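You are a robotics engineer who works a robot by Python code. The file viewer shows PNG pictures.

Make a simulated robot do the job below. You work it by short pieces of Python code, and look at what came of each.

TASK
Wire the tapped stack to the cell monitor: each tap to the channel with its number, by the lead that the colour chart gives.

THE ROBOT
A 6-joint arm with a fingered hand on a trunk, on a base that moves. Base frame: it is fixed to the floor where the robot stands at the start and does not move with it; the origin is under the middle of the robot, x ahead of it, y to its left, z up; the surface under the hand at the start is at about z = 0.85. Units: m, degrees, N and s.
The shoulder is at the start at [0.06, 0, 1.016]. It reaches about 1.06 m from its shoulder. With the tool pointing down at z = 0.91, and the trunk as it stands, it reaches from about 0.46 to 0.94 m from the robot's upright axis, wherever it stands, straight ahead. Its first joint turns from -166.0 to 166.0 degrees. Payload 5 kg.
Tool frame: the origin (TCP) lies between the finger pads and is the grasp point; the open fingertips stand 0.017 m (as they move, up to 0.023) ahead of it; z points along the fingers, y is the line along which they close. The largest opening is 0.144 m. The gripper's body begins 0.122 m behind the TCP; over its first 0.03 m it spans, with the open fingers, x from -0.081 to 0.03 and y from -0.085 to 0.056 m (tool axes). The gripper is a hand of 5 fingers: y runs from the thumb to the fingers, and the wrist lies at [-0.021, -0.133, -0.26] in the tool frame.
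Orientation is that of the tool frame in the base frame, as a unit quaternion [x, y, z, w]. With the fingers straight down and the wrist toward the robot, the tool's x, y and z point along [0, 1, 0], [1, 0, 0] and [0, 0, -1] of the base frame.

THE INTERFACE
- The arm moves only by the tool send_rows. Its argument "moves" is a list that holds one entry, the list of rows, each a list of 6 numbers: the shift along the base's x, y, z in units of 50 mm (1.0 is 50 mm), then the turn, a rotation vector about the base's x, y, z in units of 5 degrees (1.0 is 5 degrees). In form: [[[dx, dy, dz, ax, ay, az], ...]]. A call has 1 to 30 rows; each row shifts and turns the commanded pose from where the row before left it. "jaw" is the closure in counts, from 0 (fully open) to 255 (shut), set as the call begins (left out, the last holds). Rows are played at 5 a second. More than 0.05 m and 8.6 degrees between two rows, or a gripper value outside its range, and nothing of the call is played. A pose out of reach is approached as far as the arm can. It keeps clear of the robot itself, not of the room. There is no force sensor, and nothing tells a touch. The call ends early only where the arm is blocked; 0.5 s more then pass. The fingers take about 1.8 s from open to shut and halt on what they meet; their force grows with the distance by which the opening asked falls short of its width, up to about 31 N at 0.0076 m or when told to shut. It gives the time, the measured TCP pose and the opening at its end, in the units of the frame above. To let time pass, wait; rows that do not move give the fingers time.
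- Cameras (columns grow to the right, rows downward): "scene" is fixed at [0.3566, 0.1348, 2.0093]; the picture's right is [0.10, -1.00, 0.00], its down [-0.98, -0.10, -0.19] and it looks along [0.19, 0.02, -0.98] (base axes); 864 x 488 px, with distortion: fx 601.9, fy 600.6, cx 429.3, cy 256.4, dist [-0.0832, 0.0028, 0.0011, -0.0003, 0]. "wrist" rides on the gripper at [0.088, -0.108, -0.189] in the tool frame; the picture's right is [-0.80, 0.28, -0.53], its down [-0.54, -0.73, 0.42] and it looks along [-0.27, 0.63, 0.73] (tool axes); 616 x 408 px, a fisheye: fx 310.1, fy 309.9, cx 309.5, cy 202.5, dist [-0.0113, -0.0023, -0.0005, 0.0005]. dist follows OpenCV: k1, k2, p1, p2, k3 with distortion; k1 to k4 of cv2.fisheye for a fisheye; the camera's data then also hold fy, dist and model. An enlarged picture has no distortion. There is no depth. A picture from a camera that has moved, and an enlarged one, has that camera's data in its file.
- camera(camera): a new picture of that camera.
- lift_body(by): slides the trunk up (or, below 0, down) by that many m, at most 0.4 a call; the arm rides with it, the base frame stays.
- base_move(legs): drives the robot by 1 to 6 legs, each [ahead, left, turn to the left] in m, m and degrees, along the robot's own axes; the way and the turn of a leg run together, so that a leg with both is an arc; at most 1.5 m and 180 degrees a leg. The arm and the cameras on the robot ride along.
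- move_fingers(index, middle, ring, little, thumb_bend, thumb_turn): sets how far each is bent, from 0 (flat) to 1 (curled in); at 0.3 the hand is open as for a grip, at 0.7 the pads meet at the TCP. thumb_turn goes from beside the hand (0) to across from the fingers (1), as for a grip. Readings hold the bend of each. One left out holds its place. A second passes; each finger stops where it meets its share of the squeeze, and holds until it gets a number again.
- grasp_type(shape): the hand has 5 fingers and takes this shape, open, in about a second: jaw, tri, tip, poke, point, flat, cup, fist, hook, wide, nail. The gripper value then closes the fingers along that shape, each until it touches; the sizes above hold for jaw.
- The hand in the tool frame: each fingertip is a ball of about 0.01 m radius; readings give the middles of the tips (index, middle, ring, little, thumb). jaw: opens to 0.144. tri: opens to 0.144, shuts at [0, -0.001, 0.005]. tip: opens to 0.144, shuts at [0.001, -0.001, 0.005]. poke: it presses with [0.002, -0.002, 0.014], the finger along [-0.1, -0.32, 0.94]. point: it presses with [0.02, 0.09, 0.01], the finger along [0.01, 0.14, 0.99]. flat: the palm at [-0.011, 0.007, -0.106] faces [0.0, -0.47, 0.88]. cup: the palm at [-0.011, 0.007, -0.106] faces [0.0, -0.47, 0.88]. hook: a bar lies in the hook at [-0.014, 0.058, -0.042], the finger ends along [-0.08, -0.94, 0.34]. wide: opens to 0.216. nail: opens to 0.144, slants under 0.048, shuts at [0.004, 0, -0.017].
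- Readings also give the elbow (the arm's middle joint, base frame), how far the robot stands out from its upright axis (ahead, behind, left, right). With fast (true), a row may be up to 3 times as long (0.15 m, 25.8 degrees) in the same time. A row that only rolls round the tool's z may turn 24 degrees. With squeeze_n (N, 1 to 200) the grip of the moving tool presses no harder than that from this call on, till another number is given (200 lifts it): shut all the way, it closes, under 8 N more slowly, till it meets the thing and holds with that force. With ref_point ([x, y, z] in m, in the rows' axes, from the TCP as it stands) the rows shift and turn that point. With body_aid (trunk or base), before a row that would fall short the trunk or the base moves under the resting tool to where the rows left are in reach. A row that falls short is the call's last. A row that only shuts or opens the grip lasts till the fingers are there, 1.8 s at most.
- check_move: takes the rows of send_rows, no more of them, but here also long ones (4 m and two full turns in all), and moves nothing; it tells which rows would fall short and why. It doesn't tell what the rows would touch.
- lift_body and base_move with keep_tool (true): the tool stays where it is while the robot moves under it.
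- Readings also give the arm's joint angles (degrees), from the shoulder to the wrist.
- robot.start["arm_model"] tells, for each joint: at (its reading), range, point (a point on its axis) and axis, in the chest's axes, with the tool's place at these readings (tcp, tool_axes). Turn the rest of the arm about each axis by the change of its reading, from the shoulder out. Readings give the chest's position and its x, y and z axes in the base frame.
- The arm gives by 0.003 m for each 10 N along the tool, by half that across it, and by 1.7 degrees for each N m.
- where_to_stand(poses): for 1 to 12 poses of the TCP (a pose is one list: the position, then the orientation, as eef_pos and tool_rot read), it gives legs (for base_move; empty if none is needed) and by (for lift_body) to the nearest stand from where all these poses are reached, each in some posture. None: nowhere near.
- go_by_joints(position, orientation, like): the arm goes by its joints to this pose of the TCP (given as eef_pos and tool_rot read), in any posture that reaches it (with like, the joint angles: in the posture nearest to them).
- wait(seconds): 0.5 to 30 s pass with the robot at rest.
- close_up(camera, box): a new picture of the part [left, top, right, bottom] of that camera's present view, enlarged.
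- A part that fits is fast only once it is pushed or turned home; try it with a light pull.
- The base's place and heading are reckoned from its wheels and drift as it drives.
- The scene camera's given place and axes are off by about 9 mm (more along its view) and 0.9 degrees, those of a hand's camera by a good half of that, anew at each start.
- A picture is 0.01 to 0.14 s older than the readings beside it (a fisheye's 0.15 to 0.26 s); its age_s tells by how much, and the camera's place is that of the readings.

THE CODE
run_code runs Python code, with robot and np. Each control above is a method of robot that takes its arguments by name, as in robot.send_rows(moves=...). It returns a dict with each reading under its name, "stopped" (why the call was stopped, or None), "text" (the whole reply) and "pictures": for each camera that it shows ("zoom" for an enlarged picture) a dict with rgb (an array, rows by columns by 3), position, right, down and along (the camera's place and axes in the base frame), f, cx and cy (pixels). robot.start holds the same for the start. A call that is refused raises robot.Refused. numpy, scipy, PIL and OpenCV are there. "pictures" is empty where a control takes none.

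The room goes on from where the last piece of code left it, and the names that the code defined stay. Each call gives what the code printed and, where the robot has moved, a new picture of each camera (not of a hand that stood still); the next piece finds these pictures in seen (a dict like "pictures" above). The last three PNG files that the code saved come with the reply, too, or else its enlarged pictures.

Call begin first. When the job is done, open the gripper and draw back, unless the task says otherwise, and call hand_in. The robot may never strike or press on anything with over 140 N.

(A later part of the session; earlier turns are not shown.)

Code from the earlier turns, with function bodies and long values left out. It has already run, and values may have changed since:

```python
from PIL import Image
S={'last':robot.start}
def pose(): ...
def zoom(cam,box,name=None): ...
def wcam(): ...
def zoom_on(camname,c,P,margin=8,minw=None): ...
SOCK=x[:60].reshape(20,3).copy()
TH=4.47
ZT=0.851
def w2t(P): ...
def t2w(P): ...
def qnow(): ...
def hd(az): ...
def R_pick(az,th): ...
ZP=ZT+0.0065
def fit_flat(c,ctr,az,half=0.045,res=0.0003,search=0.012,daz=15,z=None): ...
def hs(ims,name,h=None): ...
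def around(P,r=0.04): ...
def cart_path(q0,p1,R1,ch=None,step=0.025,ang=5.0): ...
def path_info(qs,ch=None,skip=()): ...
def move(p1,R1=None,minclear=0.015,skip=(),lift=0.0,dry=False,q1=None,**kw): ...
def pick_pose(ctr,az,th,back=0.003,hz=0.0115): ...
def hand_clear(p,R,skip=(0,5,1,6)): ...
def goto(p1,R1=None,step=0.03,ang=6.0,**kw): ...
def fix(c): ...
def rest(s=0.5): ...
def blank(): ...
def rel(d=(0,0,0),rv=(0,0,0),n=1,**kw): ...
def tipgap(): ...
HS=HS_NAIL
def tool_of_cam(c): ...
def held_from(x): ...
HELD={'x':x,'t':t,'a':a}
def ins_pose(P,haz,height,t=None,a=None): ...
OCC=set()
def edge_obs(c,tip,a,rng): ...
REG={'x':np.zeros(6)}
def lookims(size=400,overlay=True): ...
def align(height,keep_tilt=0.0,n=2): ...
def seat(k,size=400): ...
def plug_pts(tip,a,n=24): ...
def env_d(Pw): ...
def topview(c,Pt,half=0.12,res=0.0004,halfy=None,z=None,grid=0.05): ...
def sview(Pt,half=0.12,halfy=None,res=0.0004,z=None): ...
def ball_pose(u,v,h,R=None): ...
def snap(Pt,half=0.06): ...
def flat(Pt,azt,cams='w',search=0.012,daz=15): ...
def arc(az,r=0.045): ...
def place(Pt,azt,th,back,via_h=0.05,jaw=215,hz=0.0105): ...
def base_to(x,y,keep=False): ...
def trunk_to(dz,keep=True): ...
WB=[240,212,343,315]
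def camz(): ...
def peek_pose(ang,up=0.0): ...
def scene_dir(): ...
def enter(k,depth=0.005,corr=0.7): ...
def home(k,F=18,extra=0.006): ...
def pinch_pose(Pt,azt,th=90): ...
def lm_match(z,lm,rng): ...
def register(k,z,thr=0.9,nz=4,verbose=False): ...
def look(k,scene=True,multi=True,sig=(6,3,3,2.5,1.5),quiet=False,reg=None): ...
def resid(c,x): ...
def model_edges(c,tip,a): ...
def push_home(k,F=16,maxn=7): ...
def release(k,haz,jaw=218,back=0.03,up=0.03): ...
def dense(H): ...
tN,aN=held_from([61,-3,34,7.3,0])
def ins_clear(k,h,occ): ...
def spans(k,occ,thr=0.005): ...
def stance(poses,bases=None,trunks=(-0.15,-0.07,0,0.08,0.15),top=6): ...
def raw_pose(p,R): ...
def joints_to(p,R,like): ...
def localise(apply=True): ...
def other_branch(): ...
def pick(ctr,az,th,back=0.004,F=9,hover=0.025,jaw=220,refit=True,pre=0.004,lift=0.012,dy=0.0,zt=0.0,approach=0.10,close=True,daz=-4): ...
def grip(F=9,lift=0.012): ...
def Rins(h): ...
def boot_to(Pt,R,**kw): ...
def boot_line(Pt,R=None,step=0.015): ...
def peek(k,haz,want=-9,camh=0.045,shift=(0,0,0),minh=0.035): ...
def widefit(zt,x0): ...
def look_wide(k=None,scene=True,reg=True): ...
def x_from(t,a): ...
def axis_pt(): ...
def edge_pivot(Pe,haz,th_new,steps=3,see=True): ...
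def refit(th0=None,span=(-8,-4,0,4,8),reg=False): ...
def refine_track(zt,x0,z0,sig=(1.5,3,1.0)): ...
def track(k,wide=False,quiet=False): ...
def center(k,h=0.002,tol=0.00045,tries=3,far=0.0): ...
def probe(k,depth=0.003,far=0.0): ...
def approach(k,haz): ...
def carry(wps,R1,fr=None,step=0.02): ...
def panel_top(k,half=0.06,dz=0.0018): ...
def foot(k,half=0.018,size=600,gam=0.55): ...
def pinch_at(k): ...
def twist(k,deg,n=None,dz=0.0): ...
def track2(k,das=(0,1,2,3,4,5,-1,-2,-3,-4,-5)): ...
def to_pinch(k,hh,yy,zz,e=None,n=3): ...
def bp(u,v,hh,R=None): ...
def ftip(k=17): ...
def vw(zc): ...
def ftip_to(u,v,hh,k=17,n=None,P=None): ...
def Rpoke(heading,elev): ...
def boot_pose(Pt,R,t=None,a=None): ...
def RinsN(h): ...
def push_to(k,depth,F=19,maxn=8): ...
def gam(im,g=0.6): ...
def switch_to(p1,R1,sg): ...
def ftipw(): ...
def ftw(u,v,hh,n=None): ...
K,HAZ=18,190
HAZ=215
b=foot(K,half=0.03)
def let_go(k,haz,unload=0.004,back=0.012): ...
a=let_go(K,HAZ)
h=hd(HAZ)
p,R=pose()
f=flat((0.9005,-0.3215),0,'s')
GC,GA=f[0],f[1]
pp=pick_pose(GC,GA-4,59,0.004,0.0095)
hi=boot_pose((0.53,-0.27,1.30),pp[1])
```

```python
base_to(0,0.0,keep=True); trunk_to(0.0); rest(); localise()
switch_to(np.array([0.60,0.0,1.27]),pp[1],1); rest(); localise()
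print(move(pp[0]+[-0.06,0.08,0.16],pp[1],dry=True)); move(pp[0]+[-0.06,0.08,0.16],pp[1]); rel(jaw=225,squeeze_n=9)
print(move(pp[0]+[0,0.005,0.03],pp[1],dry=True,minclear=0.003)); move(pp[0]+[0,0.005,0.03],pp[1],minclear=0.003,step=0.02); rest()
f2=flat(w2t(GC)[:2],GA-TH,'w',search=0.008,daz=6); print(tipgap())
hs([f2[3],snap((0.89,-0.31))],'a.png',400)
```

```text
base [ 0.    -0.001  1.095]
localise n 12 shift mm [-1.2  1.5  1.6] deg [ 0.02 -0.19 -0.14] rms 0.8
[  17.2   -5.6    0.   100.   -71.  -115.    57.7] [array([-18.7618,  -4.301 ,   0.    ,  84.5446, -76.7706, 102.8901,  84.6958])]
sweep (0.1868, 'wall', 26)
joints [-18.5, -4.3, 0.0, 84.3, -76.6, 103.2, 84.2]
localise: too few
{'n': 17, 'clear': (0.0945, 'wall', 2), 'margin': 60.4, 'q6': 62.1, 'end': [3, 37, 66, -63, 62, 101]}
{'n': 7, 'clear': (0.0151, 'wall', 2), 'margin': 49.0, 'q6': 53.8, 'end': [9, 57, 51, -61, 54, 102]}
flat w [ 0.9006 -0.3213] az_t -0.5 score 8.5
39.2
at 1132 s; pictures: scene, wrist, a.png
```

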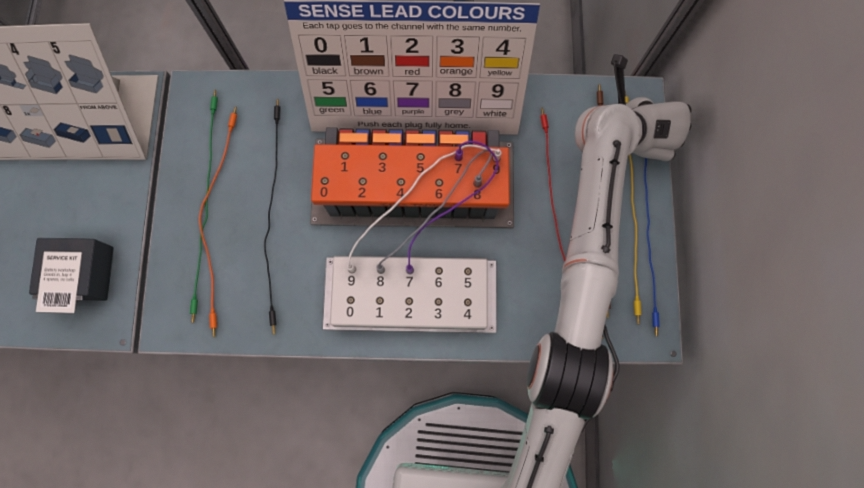

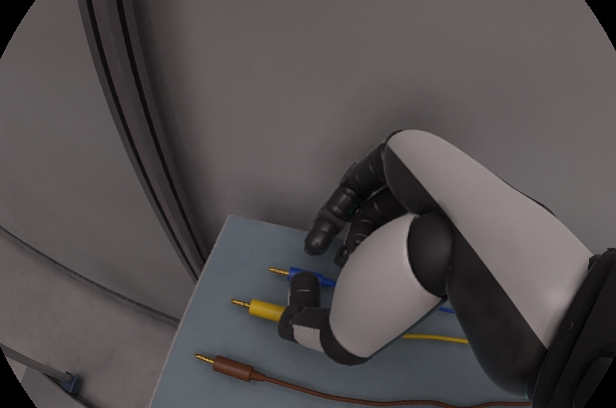

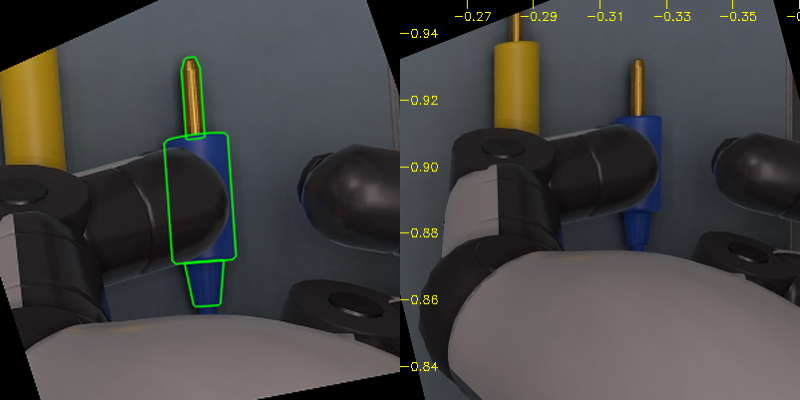

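```python
ims=pick(f2[0],f2[1],59,back=0.004,approach=0,refit=False,hover=0.025,close=False,jaw=None)
f3=flat(w2t(f2[0])[:2],f2[1]-TH,'w',search=0.008,daz=12); print(S['last']['fingertips'])
hs(ims+[f3[3],snap((0.90,-0.31),0.045)],'a.png',400)
```

```text
down [-0.5  1.2  0.3]
flat w [ 0.8998 -0.3224] az_t -0.5 score 9.8
[[0.0042, 0.0192, -0.0166], [-0.0124, -0.0047, -0.0666], [-0.0347, -0.0104, -0.0788], [-0.052, -0.0116, -0.0873], [0.0036, -0.0191, -0.0178]]
at 1136 s; pictures: scene, wrist, a.png
```

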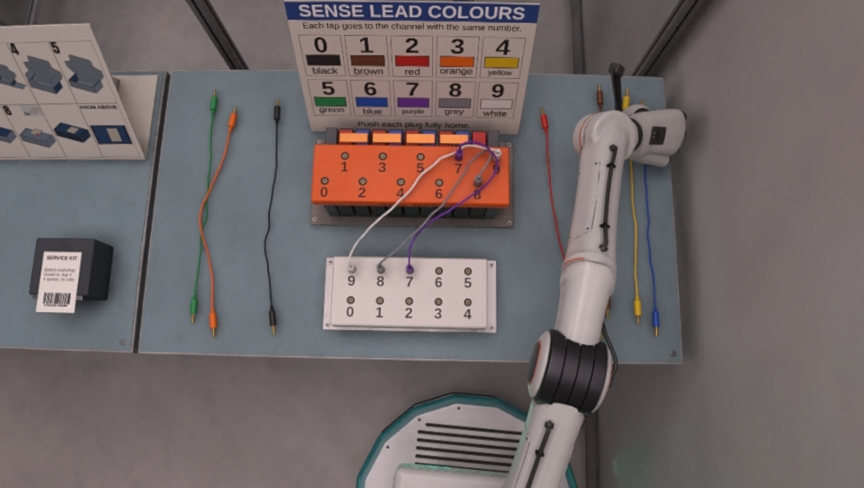

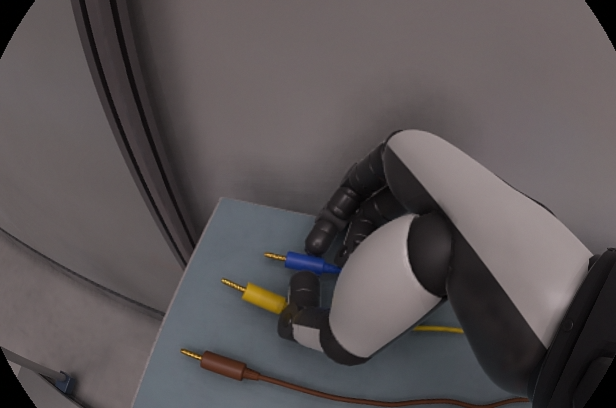

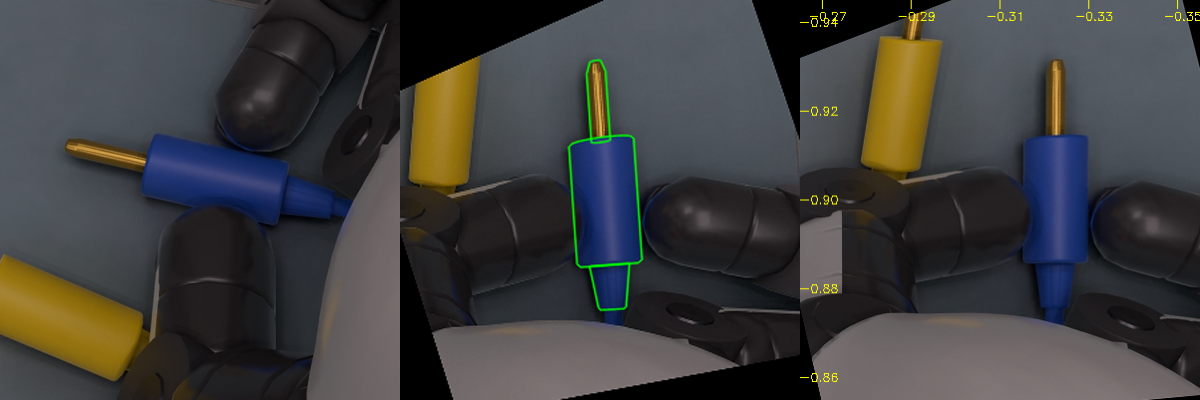

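```python
i0=grip(9); R=pose()[1]
carry([(0.85,-0.305,0.95),(0.78,-0.285,1.08),(0.68,-0.27,1.17),(0.58,-0.265,1.225),(0.53,-0.26,1.28),(0.52,-0.24,1.34)],R); rest()
i1=refit(); print(qnow(),tipgap())
hs(i0+[i1,sview((0.55,-0.2),0.2,0.16,0.0008)],'a.png',400)
```

```text
grip gap 26.5 27.7 z [ 0.5  1.3 10.4]
look lm []  d [0. 0. 0.] held [56.7 -3.8 36.4  7.3 -0.9] [64.] gap 27.7
refit [([63.9, -3.1, 36.0, 8.2, -0.6], 63), ([63.9, -3.1, 36.0, 8.2, -0.6], 63), ([63.9, -3.1, 36.0, 8.2, -0.6], 63), ([52.0, 3.3, 37.0, 7.7, -0.9], 39)]
[ 10.7  -8.8   0.   80.1 -58.4  88.9  62.9] 28.3
at 1155 s; pictures: scene, wrist, a.png
```

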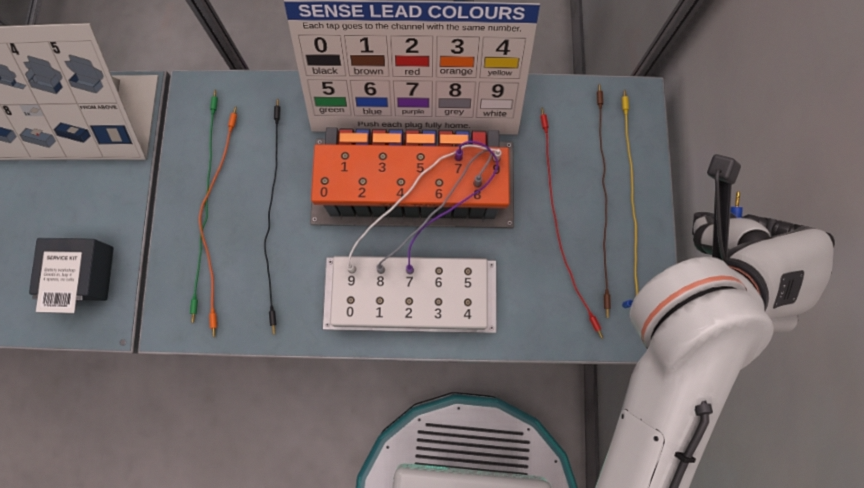

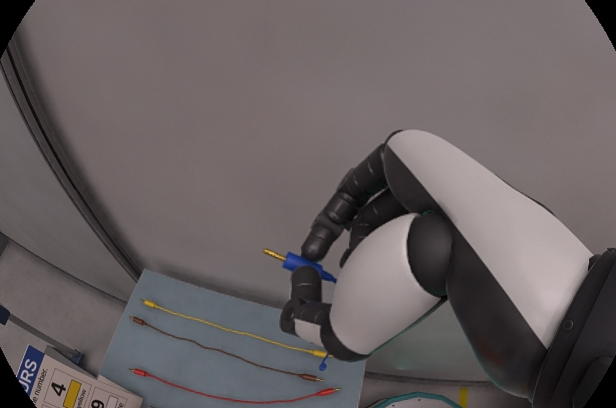

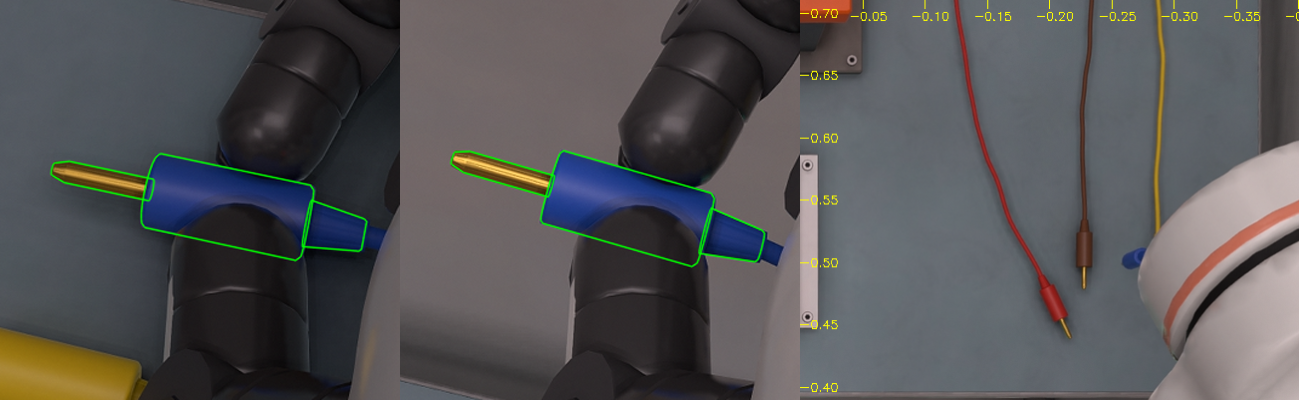

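```python
K,HAZ=16,110
carry([(0.468,-0.095,1.31)],R,step=0.025); rest(0.6); ims=[sview((0.53,-0.08),0.14,0.15,0.0008)]
carry([(0.468,-0.095,1.262),(0.50,-0.093,1.245),(0.56,-0.085,1.21),(0.61,-0.06,1.17)],R,step=0.015); ims.append(sview((0.53,-0.08),0.14,0.15,0.0008))
carry([(0.63,-0.02,1.15),(0.65,0.02,1.125),(0.665,0.05,1.10)],Rins(HAZ)); rest(); ims.append(sview((0.53,-0.08),0.14,0.15,0.0008))
i1=refit(); print(qnow(),tipgap())
hs(ims+[i1],'a.png',380)
```

```text
refit [([67.4, 4.6, 36.8, 6.8, -2.6], 57), ([67.4, 4.6, 36.8, 6.8, -2.6], 57), ([67.4, 4.6, 36.8, 6.8, -2.6], 57), ([71.4, 2.4, 36.0, 7.7, -2.1], 48)]
[ -32.6    7.7    0.   110.2 -102.8   66.1   22.4] 27.0
at 1173 s; pictures: scene, wrist, a.png
```

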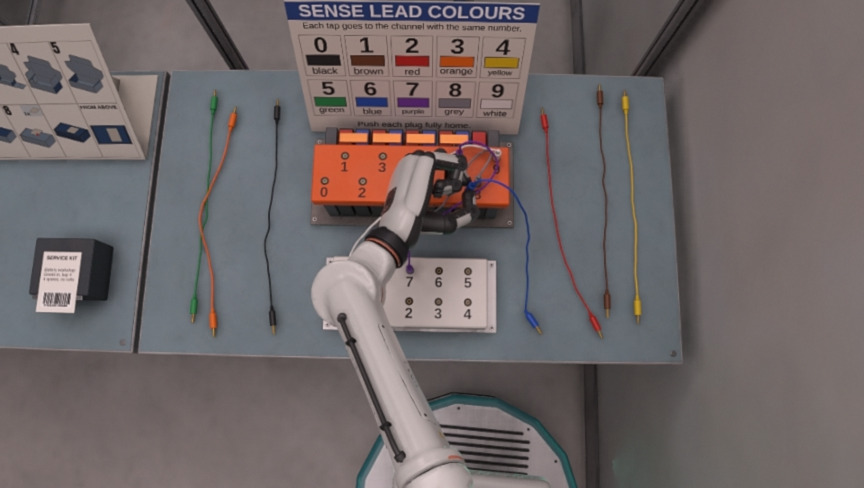

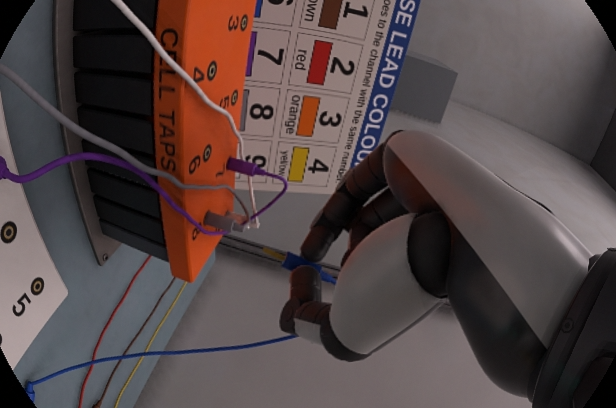

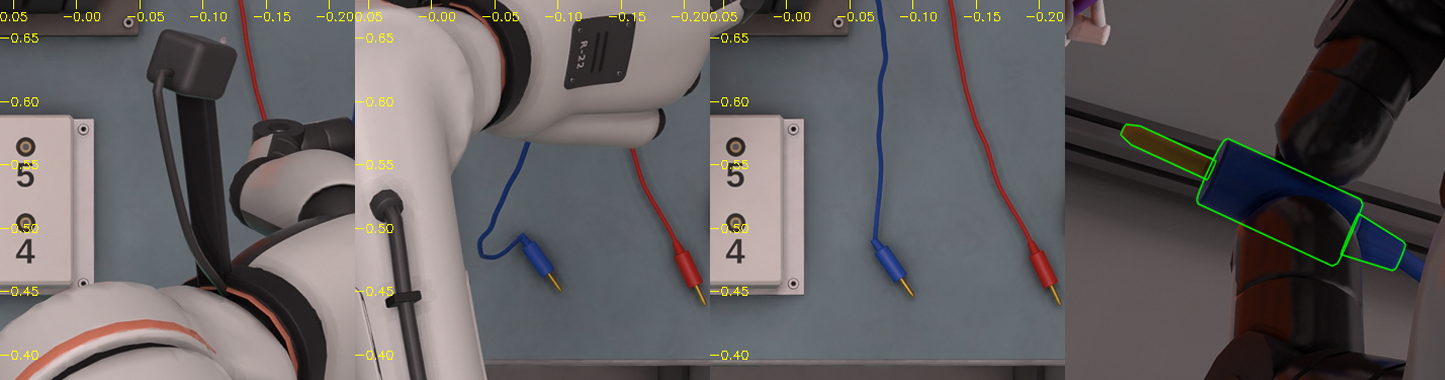

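```python
REG['x']=np.zeros(6); look_wide(None); hs(lookims(400),'a.png',400)
```

```text
wrist [77.8 -0.9 35.2  8.6 -1.6] [60.85030727242435]
[([65.0, 6.1, 37.2, 9.1, -1.5], [44.0, 44.0]), ([70.3, 3.0, 36.6, 8.4, -1.8], [51.0, 41.0]), ([76.1, -0.0, 35.7, 7.7, -2.1], [55.0, 37.0]), ([76.1, 0.0, 35.7, 7.7, -2.1], [55.0, 37.0]), ([76.1, -0.0, 35.7, 7.7, -2.1], [55.0, 37.0])]
look lm [7] [0.16 0.12 0.09] d [0.1 0.1 0. ] held [65.4  5.9 37.1  9.  -1.5] [46. 44.] gap 27.0
at 1173 s; pictures: a.png
```

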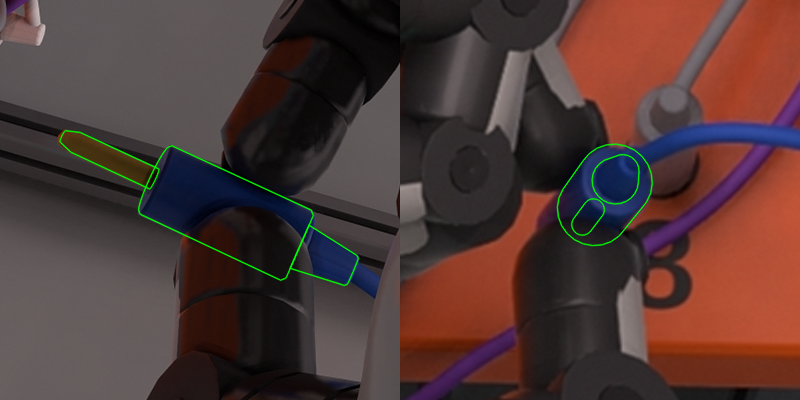

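```python
HELD['x']=np.array([72,2,36.3,8.3,-1.8]); HELD['t'],HELD['a']=held_from(HELD['x'])
ZS=0.978-ZT
def relay(uv,azt,zt,via=0.06):
    """lay the held plug on a flat top (zt over the table) and open a little"""
    p1,R1=pick_pose(t2w([uv[0],uv[1],0]),azt+TH-4,59,0.004,0.0095+zt); print(hand_clear(p1,R1,skip=[0,1,5,6,14]))
    move(p1+[0,0,via],R1,minclear=0.004); goto(p1+[0,0,0.015],R1,step=0.012); rest()
    REG['x']=np.zeros(6); z=fix(zoom('wrist',WB)); zc,js,xr=register(None,z); pc,Rc=tool_of_cam(zc); print(js,np.round((pc-p1)*1000,1),qnow())
    rel(p1+[0,0,-0.002]-pc,n=4); rest(); rel(jaw=222,squeeze_n=9); rest(); rel([0,0,0.012],n=2); rest()
    P=t2w([uv[0],uv[1],ZP+zt]); z=fix(zoom_on('wrist',fix(wcam()),around(P),3,103)); f=fit_flat(z,P,azt+TH,search=0.012,daz=20,z=ZP+zt)
    print(np.round(w2t(f[0]),4),round(f[1]-TH,1),round(f[2],1)); return f
Rq=R_pick(90+TH-4,59)
p1,R1=pick_pose(t2w([0.71,0.21,0]),90+TH-4,59,0.004,0.0095+ZS)
print(path_info(cart_path(qnow(),p1+[0,0,0.06],R1)),path_info(cart_path(qnow(),p1,R1)))
blank()
```

```text
{'n': 20, 'clear': (0.058, 'plug17', 14), 'margin': 38.7, 'q6': 33.4, 'end': [-12, 13, 98, 27, 33, -11]} {'n': 20, 'clear': (-0.0009, 'stack', 0), 'margin': 38.5, 'q6': 26.3, 'end': [-12, 16, 103, 39, 26, -21]}
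at 1173 s; pictures: z.png
```

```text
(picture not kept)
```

```python
carry([(0.68,0.10,1.085),(0.70,0.16,1.06)],Rq); 
f=relay((0.71,0.21),90,ZS,via=0.05)
hs([f[3],sview((0.6,0.06),0.22,0.18,0.0008,z=0.92)],'a.png',450)
```

```text
(0.007, 'stack', 12)
[6, 6] [-1.9  2.5 14.4] [-12.6  14.9   0.  102.2  35.5  28.2 -18.2]
[0.7129 0.2108 0.9845] 85.5 10.1
at 1185 s; pictures: scene, wrist, a.png
```

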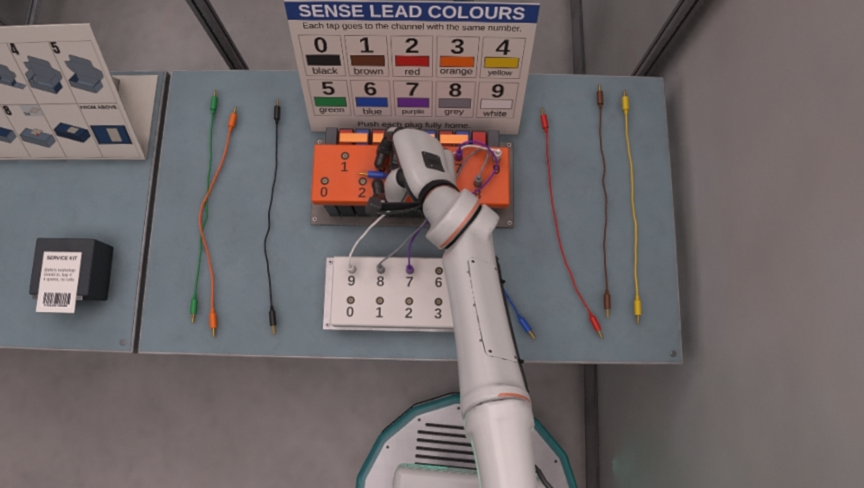

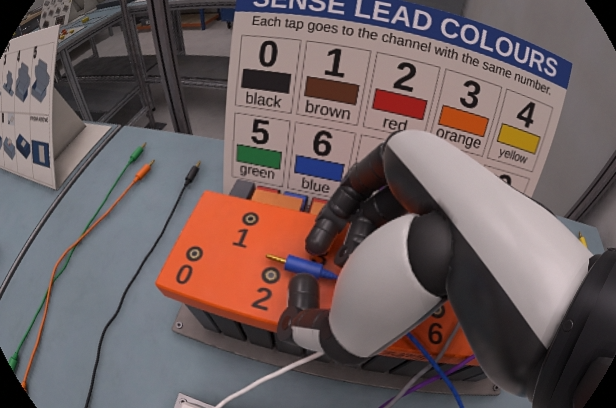

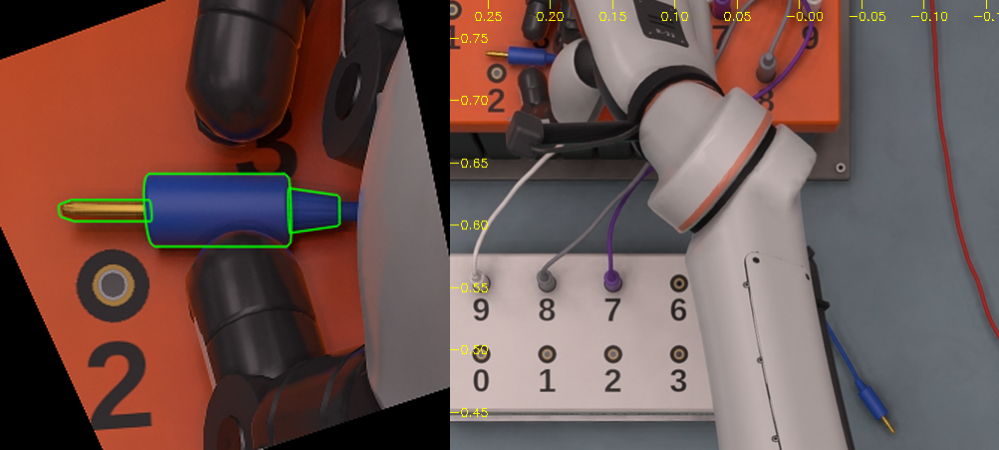

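```python
ims=pick(f[0],f[1],59,back=0.004,approach=0,refit=False,hover=0.014,zt=ZS,jaw=None,lift=0.006)
for F in (13,16):
    rel(squeeze_n=F); rest(2.0); look(None,scene=False); print(np.array(S['last']['fingertips'])[[0,4]]*1000)
hs(ims+lookims(330),'a.png',380)
```

```text
down [-1.6 -1.4  0.7]
grip gap 27.8 28.1 z [-0.9  0.4  4.3]
look lm []  d [0. 0. 0.] held [55.7 -6.2 37.2  7.2 -1.2] [56.] gap 28.1
look lm []  d [0. 0. 0.] held [56.2 -5.6 37.7  7.6 -1.3] [57.] gap 26.7
[[  4.6  10.3 -16.3]
 [  3.7 -16.3 -18.1]]
look lm []  d [0. 0. 0.] held [56.3 -4.8 37.8  7.8 -1. ] [54.] gap 26.7
[[  4.6  10.3 -16.3]
 [  3.7 -16.3 -18.1]]
at 1197 s; pictures: scene, wrist, a.png
```

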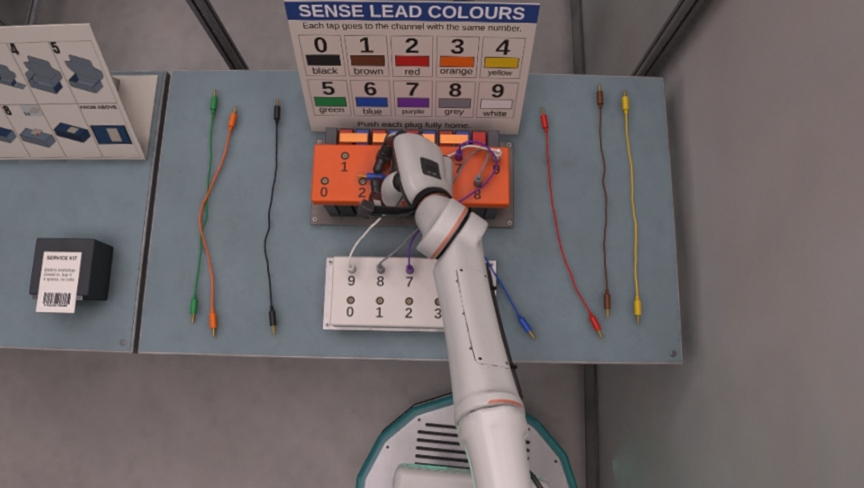

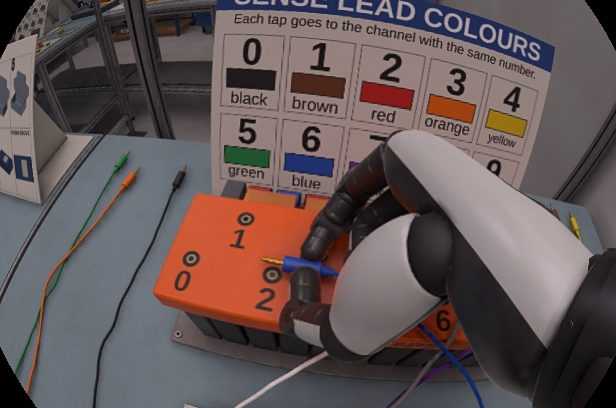

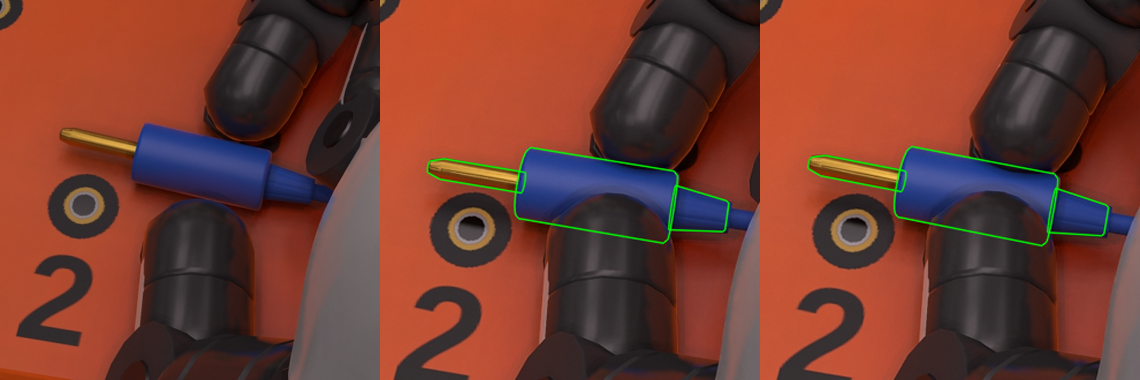

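```python
R=pose()[1]
carry([(0.705,0.16,1.04),(0.70,0.13,1.07),(0.698,0.10,1.075)],Rins(HAZ),fr=[0,0.4,1]); rest()
i0=refit()
ims=peek(K,HAZ,want=-9-0.8*max(0,60-HELD['x'][0]))
hs([i0]+ims,'a.png',380)
```

```text
refit [([61.5, -2.2, 37.6, 8.3, -1.5], 66), ([61.5, -2.2, 37.6, 8.3, -1.5], 66), ([61.5, -2.2, 37.6, 8.3, -1.5], 66), ([59.5, -1.1, 39.5, 7.5, -2.0], 41)]
peek ang -15 up 0.018 [ -8.6 -17.1]
look lm [9] [0.14 0.06 0.07] d [-0.1  0.1 -0. ] held [63.1 -2.  37.4  6.8 -2.5] [57. 45.] gap 25.1
[([63.1, -2.0, 37.4, 6.8, -2.5], 146), ([63.1, -2.0, 37.4, 6.8, -2.5], 146), ([63.1, -2.0, 37.4, 6.8, -2.5], 145), ([63.1, -2.0, 37.4, 6.8, -2.5], 145)]
at 1205 s; pictures: scene, wrist, a.png
```

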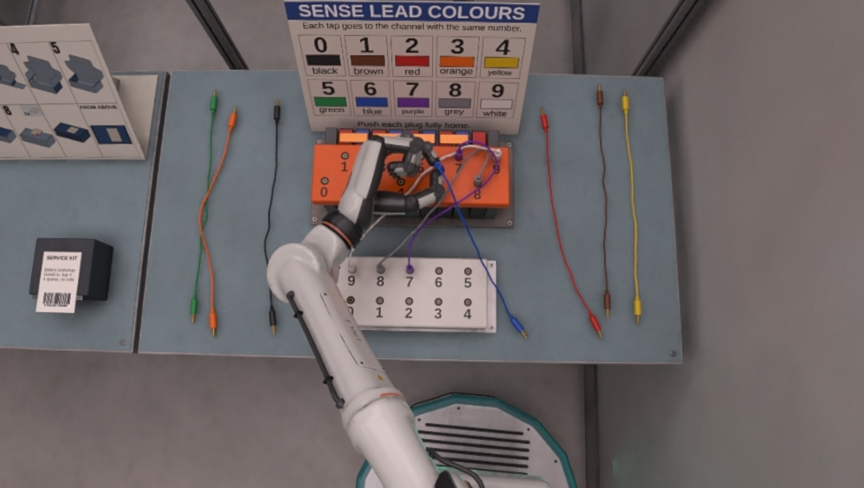

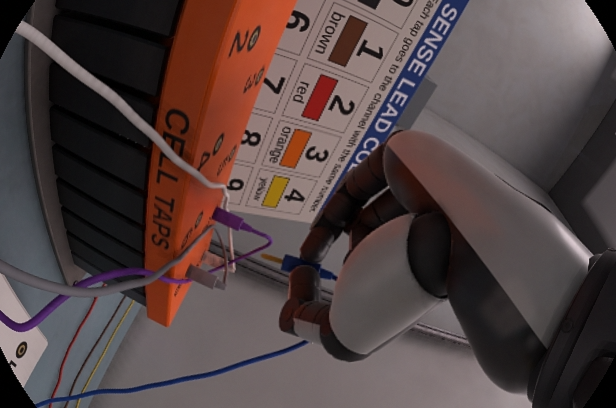

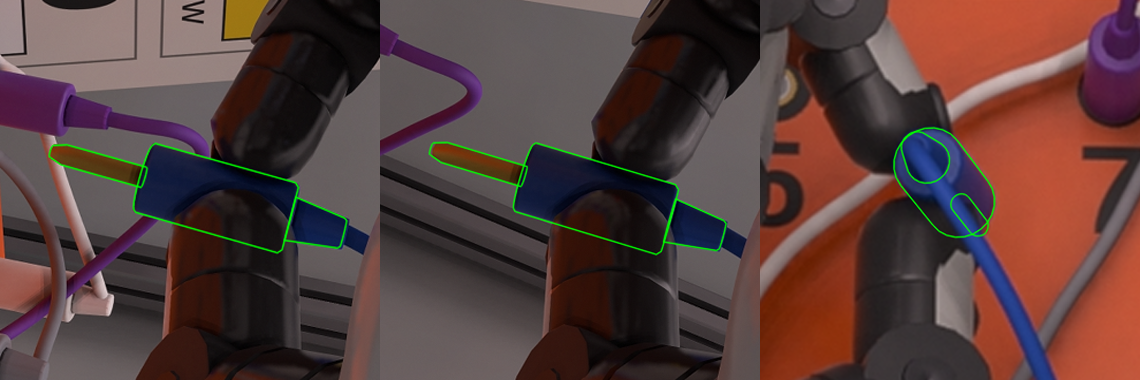

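```python
rel(squeeze_n=11)
approach(K,HAZ); center(K); a=foot(K,half=0.04); pt=panel_top(K)
hs(lookims(400)+[a,pt[0]],'a.png',400)
```

```text
track lm [9] 0.09 held [61.6 -2.6 37.3  6.8 -2.7] [61.] gap 25.6 | far,left,z [ 0.8 -3.2 12.7] tilt [-0.3 -1.7]
track lm [9] 0.16 held [61.5 -2.7 37.3  6.8 -2.6] [61.] gap 25.6 | far,left,z [-0.1 -0.4  2.5] tilt [-0.2 -0.6]
at 1209 s; pictures: scene, wrist, a.png
```

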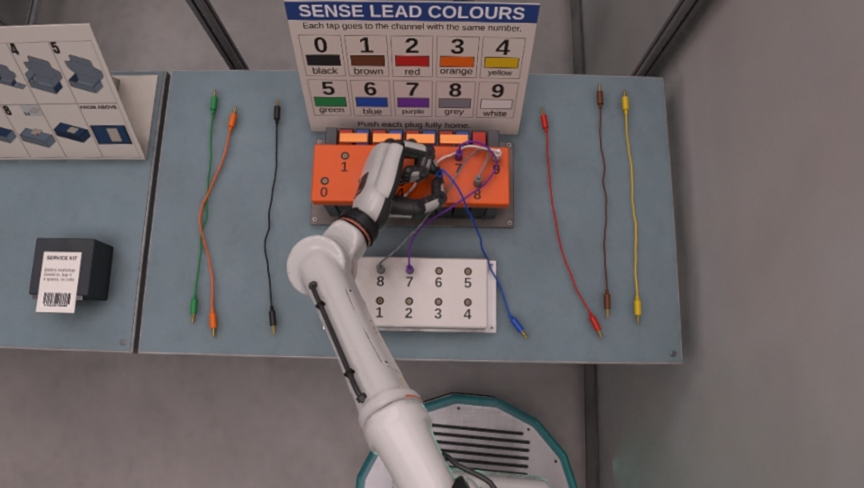

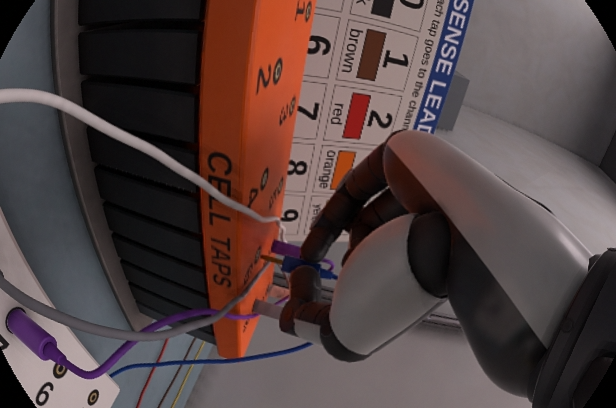

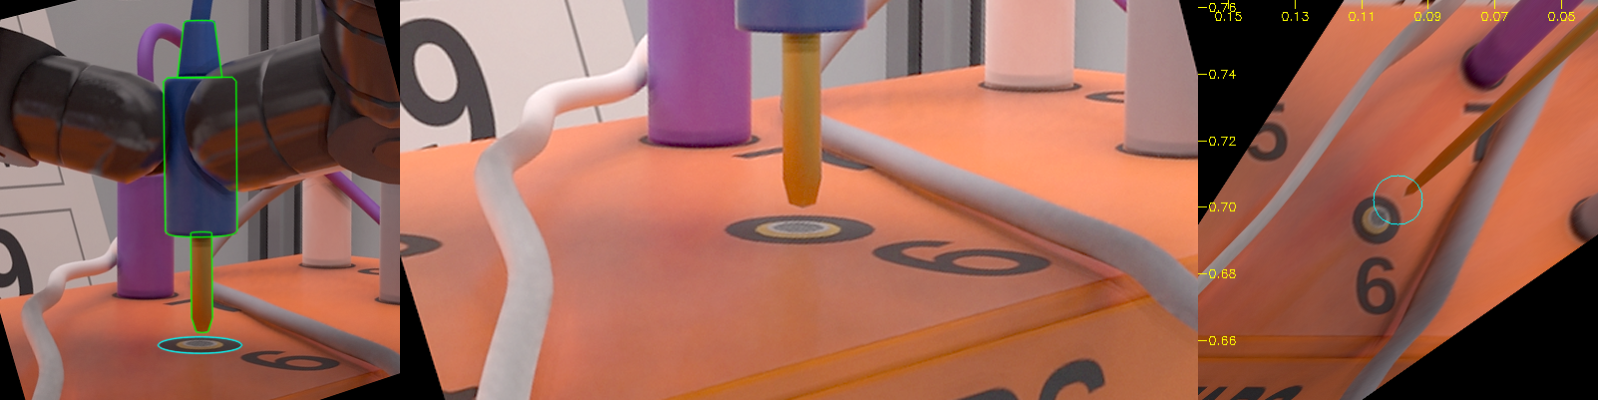

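```python
ok=probe(K); a=foot(K,half=0.03); ims=[a]
if ok: push_to(K,0.0173,maxn=10); ims.append(foot(K,half=0.03))
Image.fromarray(np.vstack(ims)).save('a.png')
```

```text
track lm [8] 0.09 held [62.  -2.5 37.3  6.8 -2.7] [56.] gap 25.6 | far,left,z [ 0.  -0.1 -2.9] tilt [-0.1 -0.1]
probe True
track lm [8] 0.15 held [60.6 -3.1 36.9  6.8 -2.7] [45.] gap 27.2 | far,left,z [-1.6  0.8 -5.7] tilt [-0.1 -1.5]
track lm [9] 0.09 held [61.2 -2.8 36.6  6.8 -2.7] [41.] gap 26.3 | far,left,z [ -0.3   0.  -10.4] tilt [-0.3 -1. ]
track lm [10] 0.09 held [60.6 -3.1 36.8  6.8 -2.7] [33.] gap 25.7 | far,left,z [ -0.3   0.1 -12.1] tilt [-0.2 -1.5]
track lm [10] 0.09 held [60.9 -2.9 36.5  6.8 -2.6] [34.] gap 24.9 | far,left,z [  0.1   0.1 -13. ] tilt [-0.1 -1.2]
track lm [9] 0.1 held [60.6 -3.1 35.4  6.8 -2.7] [34.] gap 25.1 | far,left,z [ -0.2   0.2 -14.2] tilt [ 0.1 -1.3]
track lm [8] 0.15 held [60.8 -3.  35.7  6.8 -2.8] [24.] gap 25.1 | far,left,z [ -0.5   0.  -18.3] tilt [ 0.1 -1.1]
at 1220 s; pictures: scene, wrist, a.png
```

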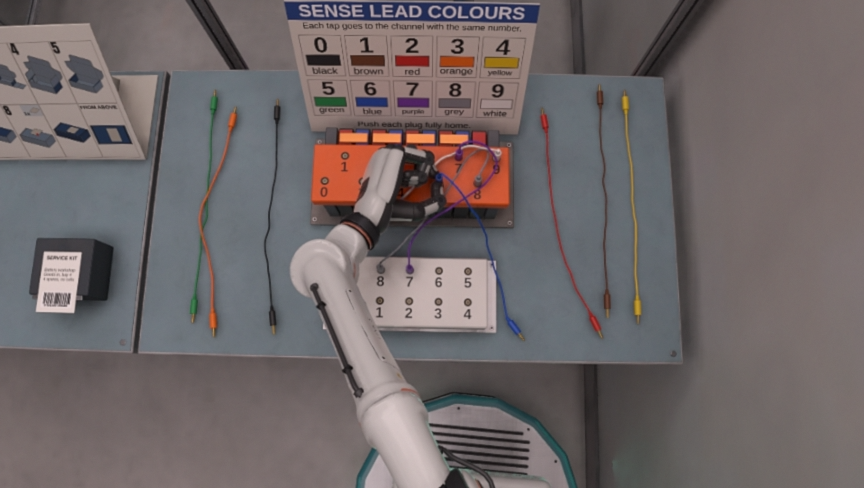

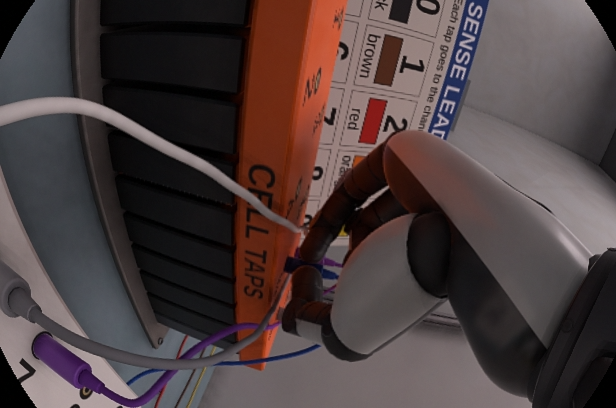

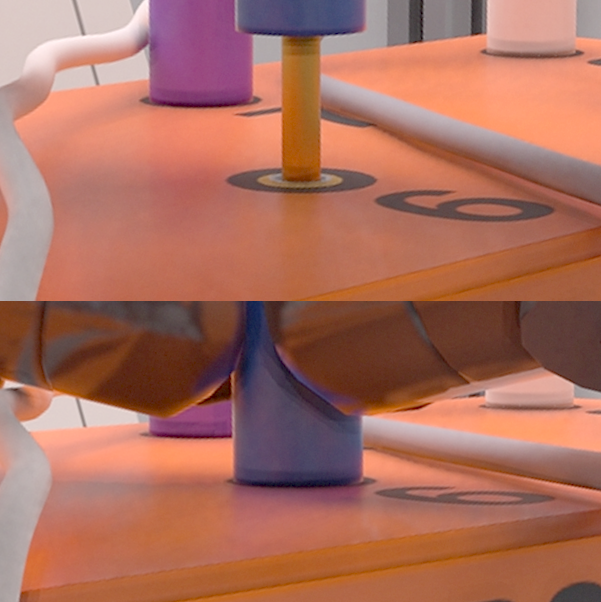

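```python
a=let_go(K,HAZ); a.append(foot(18)); h=hd(HAZ)
rel(h*0.03+[0,0,0.06],n=4); p,R=pose(); move(p+[-0.03,0.05,0.12],R); rest()
f=flat((0.463,-0.05),210,'s',search=0.02); GC,GA=f[0],f[1]
for daz in (-4,-15,-25):
    pp=pick_pose(GC,GA+daz,59,0.004,0.0095); print(daz,hand_clear(*pp,skip=()),{k:round(float((v-HS[:,3]).min()),4) for k,v in env_d(pp[0]+pp[1].apply(HS[:,:3])).items() if k in('mon','stack')})
hs(a,'a.png',300); hs([sview((0.60,0.0),0.20,0.2,0.0006,z=0.90)],'b.png')
```

```text
seat view 16 [10, 10] [-0.5  0.4  0.7]
flat s [ 0.4576 -0.0485] az_t 217.5 score 8.6
-4 (-0.0246, 'mon', 14) {'mon': -0.0246, 'stack': 0.0265}
-15 (-0.013, 'mon', 14) {'mon': -0.013, 'stack': 0.0444}
-25 (-0.015, 'mon', 2) {'mon': -0.015, 'stack': 0.0592}
at 1227 s; pictures: scene, wrist, a.png, b.png
```

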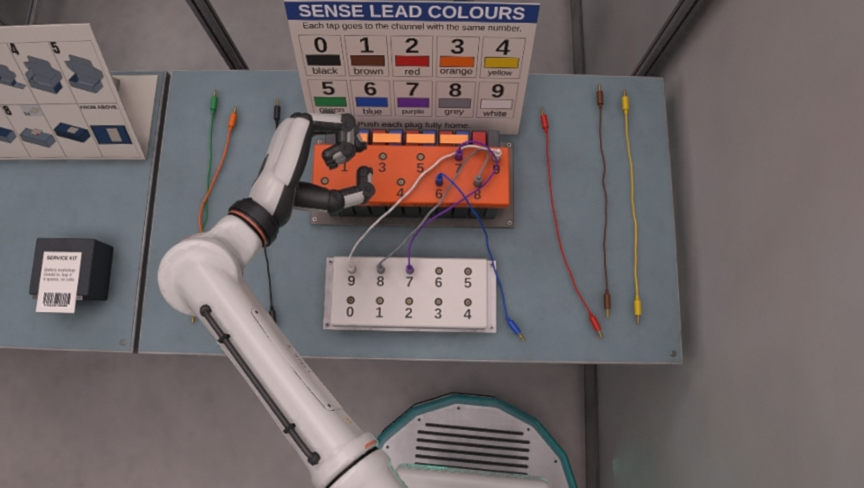

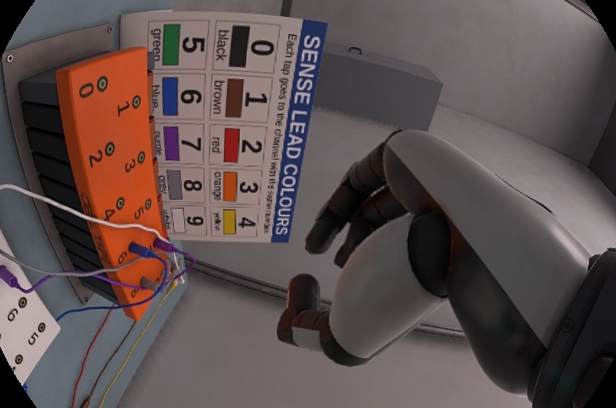

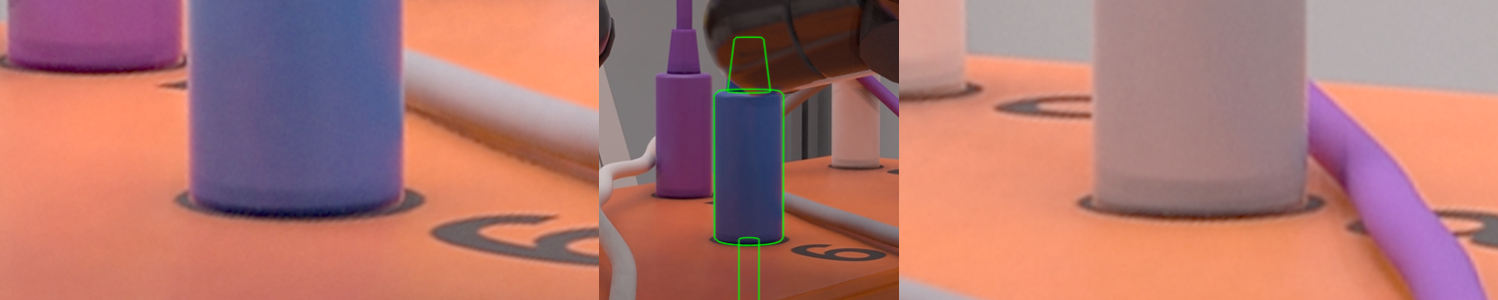

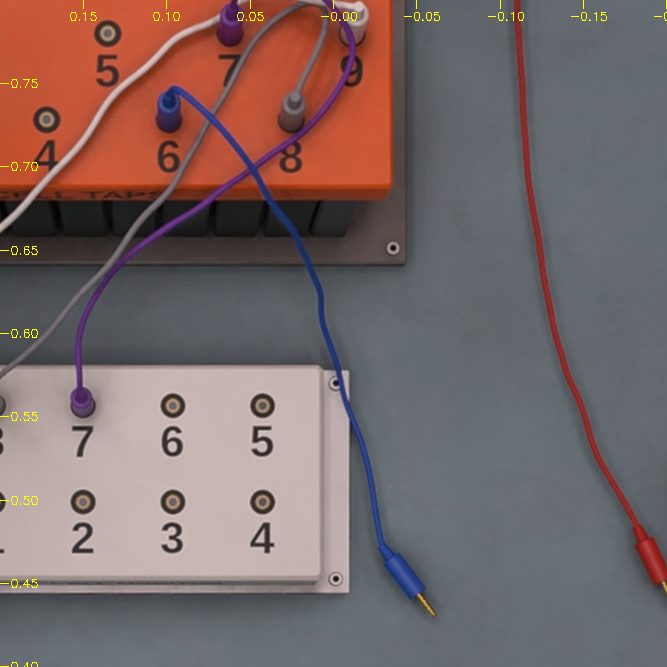

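```python
for flip in (0,180):
    a=pick_pose(GC,GA+flip,90,-0.007 if flip==0 else 0.0,0.0095); b=pick_pose(t2w([0.47,-0.105,0]),192+TH+flip,90,-0.007 if flip==0 else 0.0,0.0105)
    print(flip,{k:round(float((v-HS[:,3]).min()),4) for k,v in env_d(a[0]+a[1].apply(HS[:,:3])).items() if k in('mon','stack','wall')},hand_clear(*b))
    stance([a,b],bases=[(0,0),(-0.1,0.03)],top=4)
blank()
```

```text
0 {'mon': -0.0052, 'stack': 0.1267, 'wall': 0.1783} (0.028, 'table', 10)
(48, (0, 0), -0.15, [[11, 12, 97, -114, -126, 80], [22, 12, 98, -113, -117, 87]])
(48, (0, 0), 0.15, [[11, 38, 108, -134, -79, 44], [22, 38, 108, -127, -74, 50]])
(49, (0, 0), -0.07, [[11, 16, 103, -123, -111, 67], [22, 16, 104, -119, -104, 75]])
(49, (0, 0), 0, [[11, 22, 107, -128, -100, 59], [22, 21, 108, -123, -93, 67]])
180 {'mon': 0.018, 'stack': 0.1597, 'wall': 0.2735} (0.028, 'table', 10)
(28, (0, 0), -0.07, [[-13, -17, 140, -61, 55, 76], [-9, -7, 131, -63, 69, 88]])
(32, (0, 0), -0.15, [[-13, -22, 132, -57, 67, 61], [-9, -12, 124, -63, 81, 74]])
(66, (-0.1, 0.03), 0, [[-6, 6, 129, -67, 41, 88], [-3, 14, 118, -65, 59, 94]])
(70, (0, 0), -0.07, [[-13, -17, 140, 149, -55, -74], [-9, -7, 131, 155, -69, -54]])
at 1227 s; pictures: z.png
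```

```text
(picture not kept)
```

```python
a=pick_pose(GC,GA+180,90,0.0,0.0095); trunk_to(-0.07)
print(move(a[0]+[0.03,-0.03,0.2],a[1],dry=True)); move(a[0]+[0.03,-0.03,0.2],a[1]); move(a[0]+[0,0,0.03],a[1],minclear=0.004); rest()
f2=flat(w2t(GC)[:2],GA-TH,'w',search=0.008,daz=8); hs([f2[3]],'a.png',400)
```

```text
{'n': 18, 'clear': (0.1376, 'plug18', 1), 'margin': 33.5, 'q6': 78.8, 'end': [-7, -20, 113, -55, 79, 40]}
flat w [ 0.4581 -0.048 ] az_t 217.0 score 6.5
at 1236 s; pictures: scene, wrist, a.png
```

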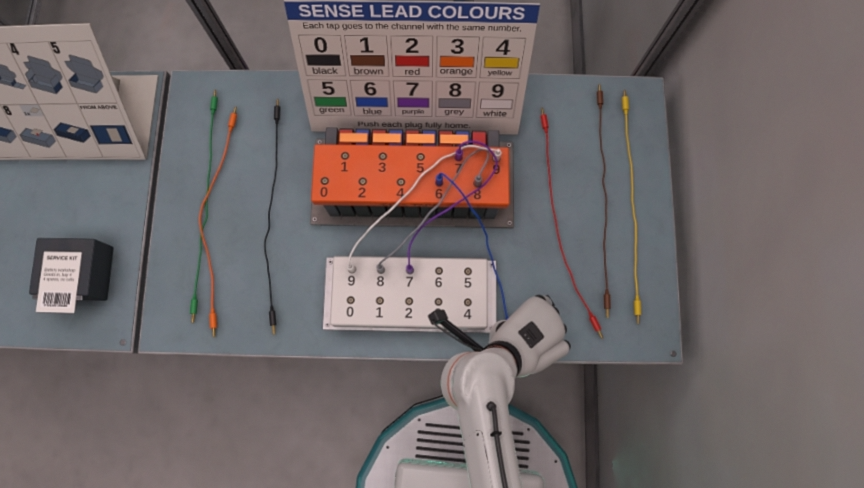

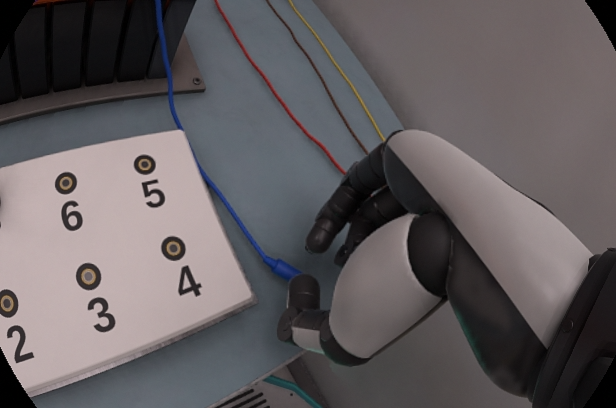

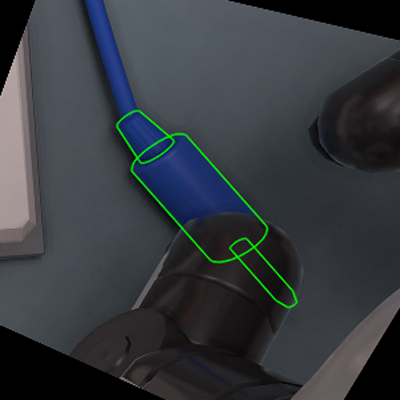

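```python
ims=pick(f2[0],f2[1]+180,90,back=0.0,approach=0,refit=False,hover=0.025,jaw=222,daz=0,lift=0.008)
place((0.465,-0.108),192+180,90,0.0,via_h=0.012,jaw=220)
rel([0,0,0.08],n=3); rest()
f=flat((0.465,-0.108),192,'w',search=0.02,daz=25)
hs(ims+[f[3]],'a.png',330)
```

```text
down [-1.   0.1  0.3]
grip gap 28.4 27.8 z [-0.4  0.1  7.3]
Traceback (most recent call last):
  File "code198", line 2, in <module>
    place((0.465,-0.108),192+180,90,0.0,via_h=0.012,jaw=220)
    ~~~~~^^^^^^^^^^^^^^^^^^^^^^^^^^^^^^^^^^^^^^^^^^^^^^^^^^^
  File "code61", line 5, in place
    move(p1+[0,0,via_h],R1); goto(p1+[0,0,0.01],R1,step=0.012); goto(p1,R1,step=0.004); rest()
    ~~~~^^^^^^^^^^^^^^^^^^^
  File "code18", line 46, in move
    if best is None: raise RuntimeError(f'no path {cands}')
                     ^^^^^^^^^^^^^^^^^^^^^^^^^^^^^^^^^^^^^^
RuntimeError: no path [{'n': 5, 'clear': (0.012, 'table', 0), 'margin': 10.2, 'q6': 60.7, 'end': [-8, -8, 130, -63, 71, 85]}, {'n': 3, 'clear': (0.012, 'table', 0), 'margin': 11.4, 'q6': 62.3, 'end': [-8, -8, 130, -63, 71, 85]}]
at 1244 s; pictures: scene, wrist, 2938_zoom.png, 2942_zoom.png, 2947_zoom.png
```

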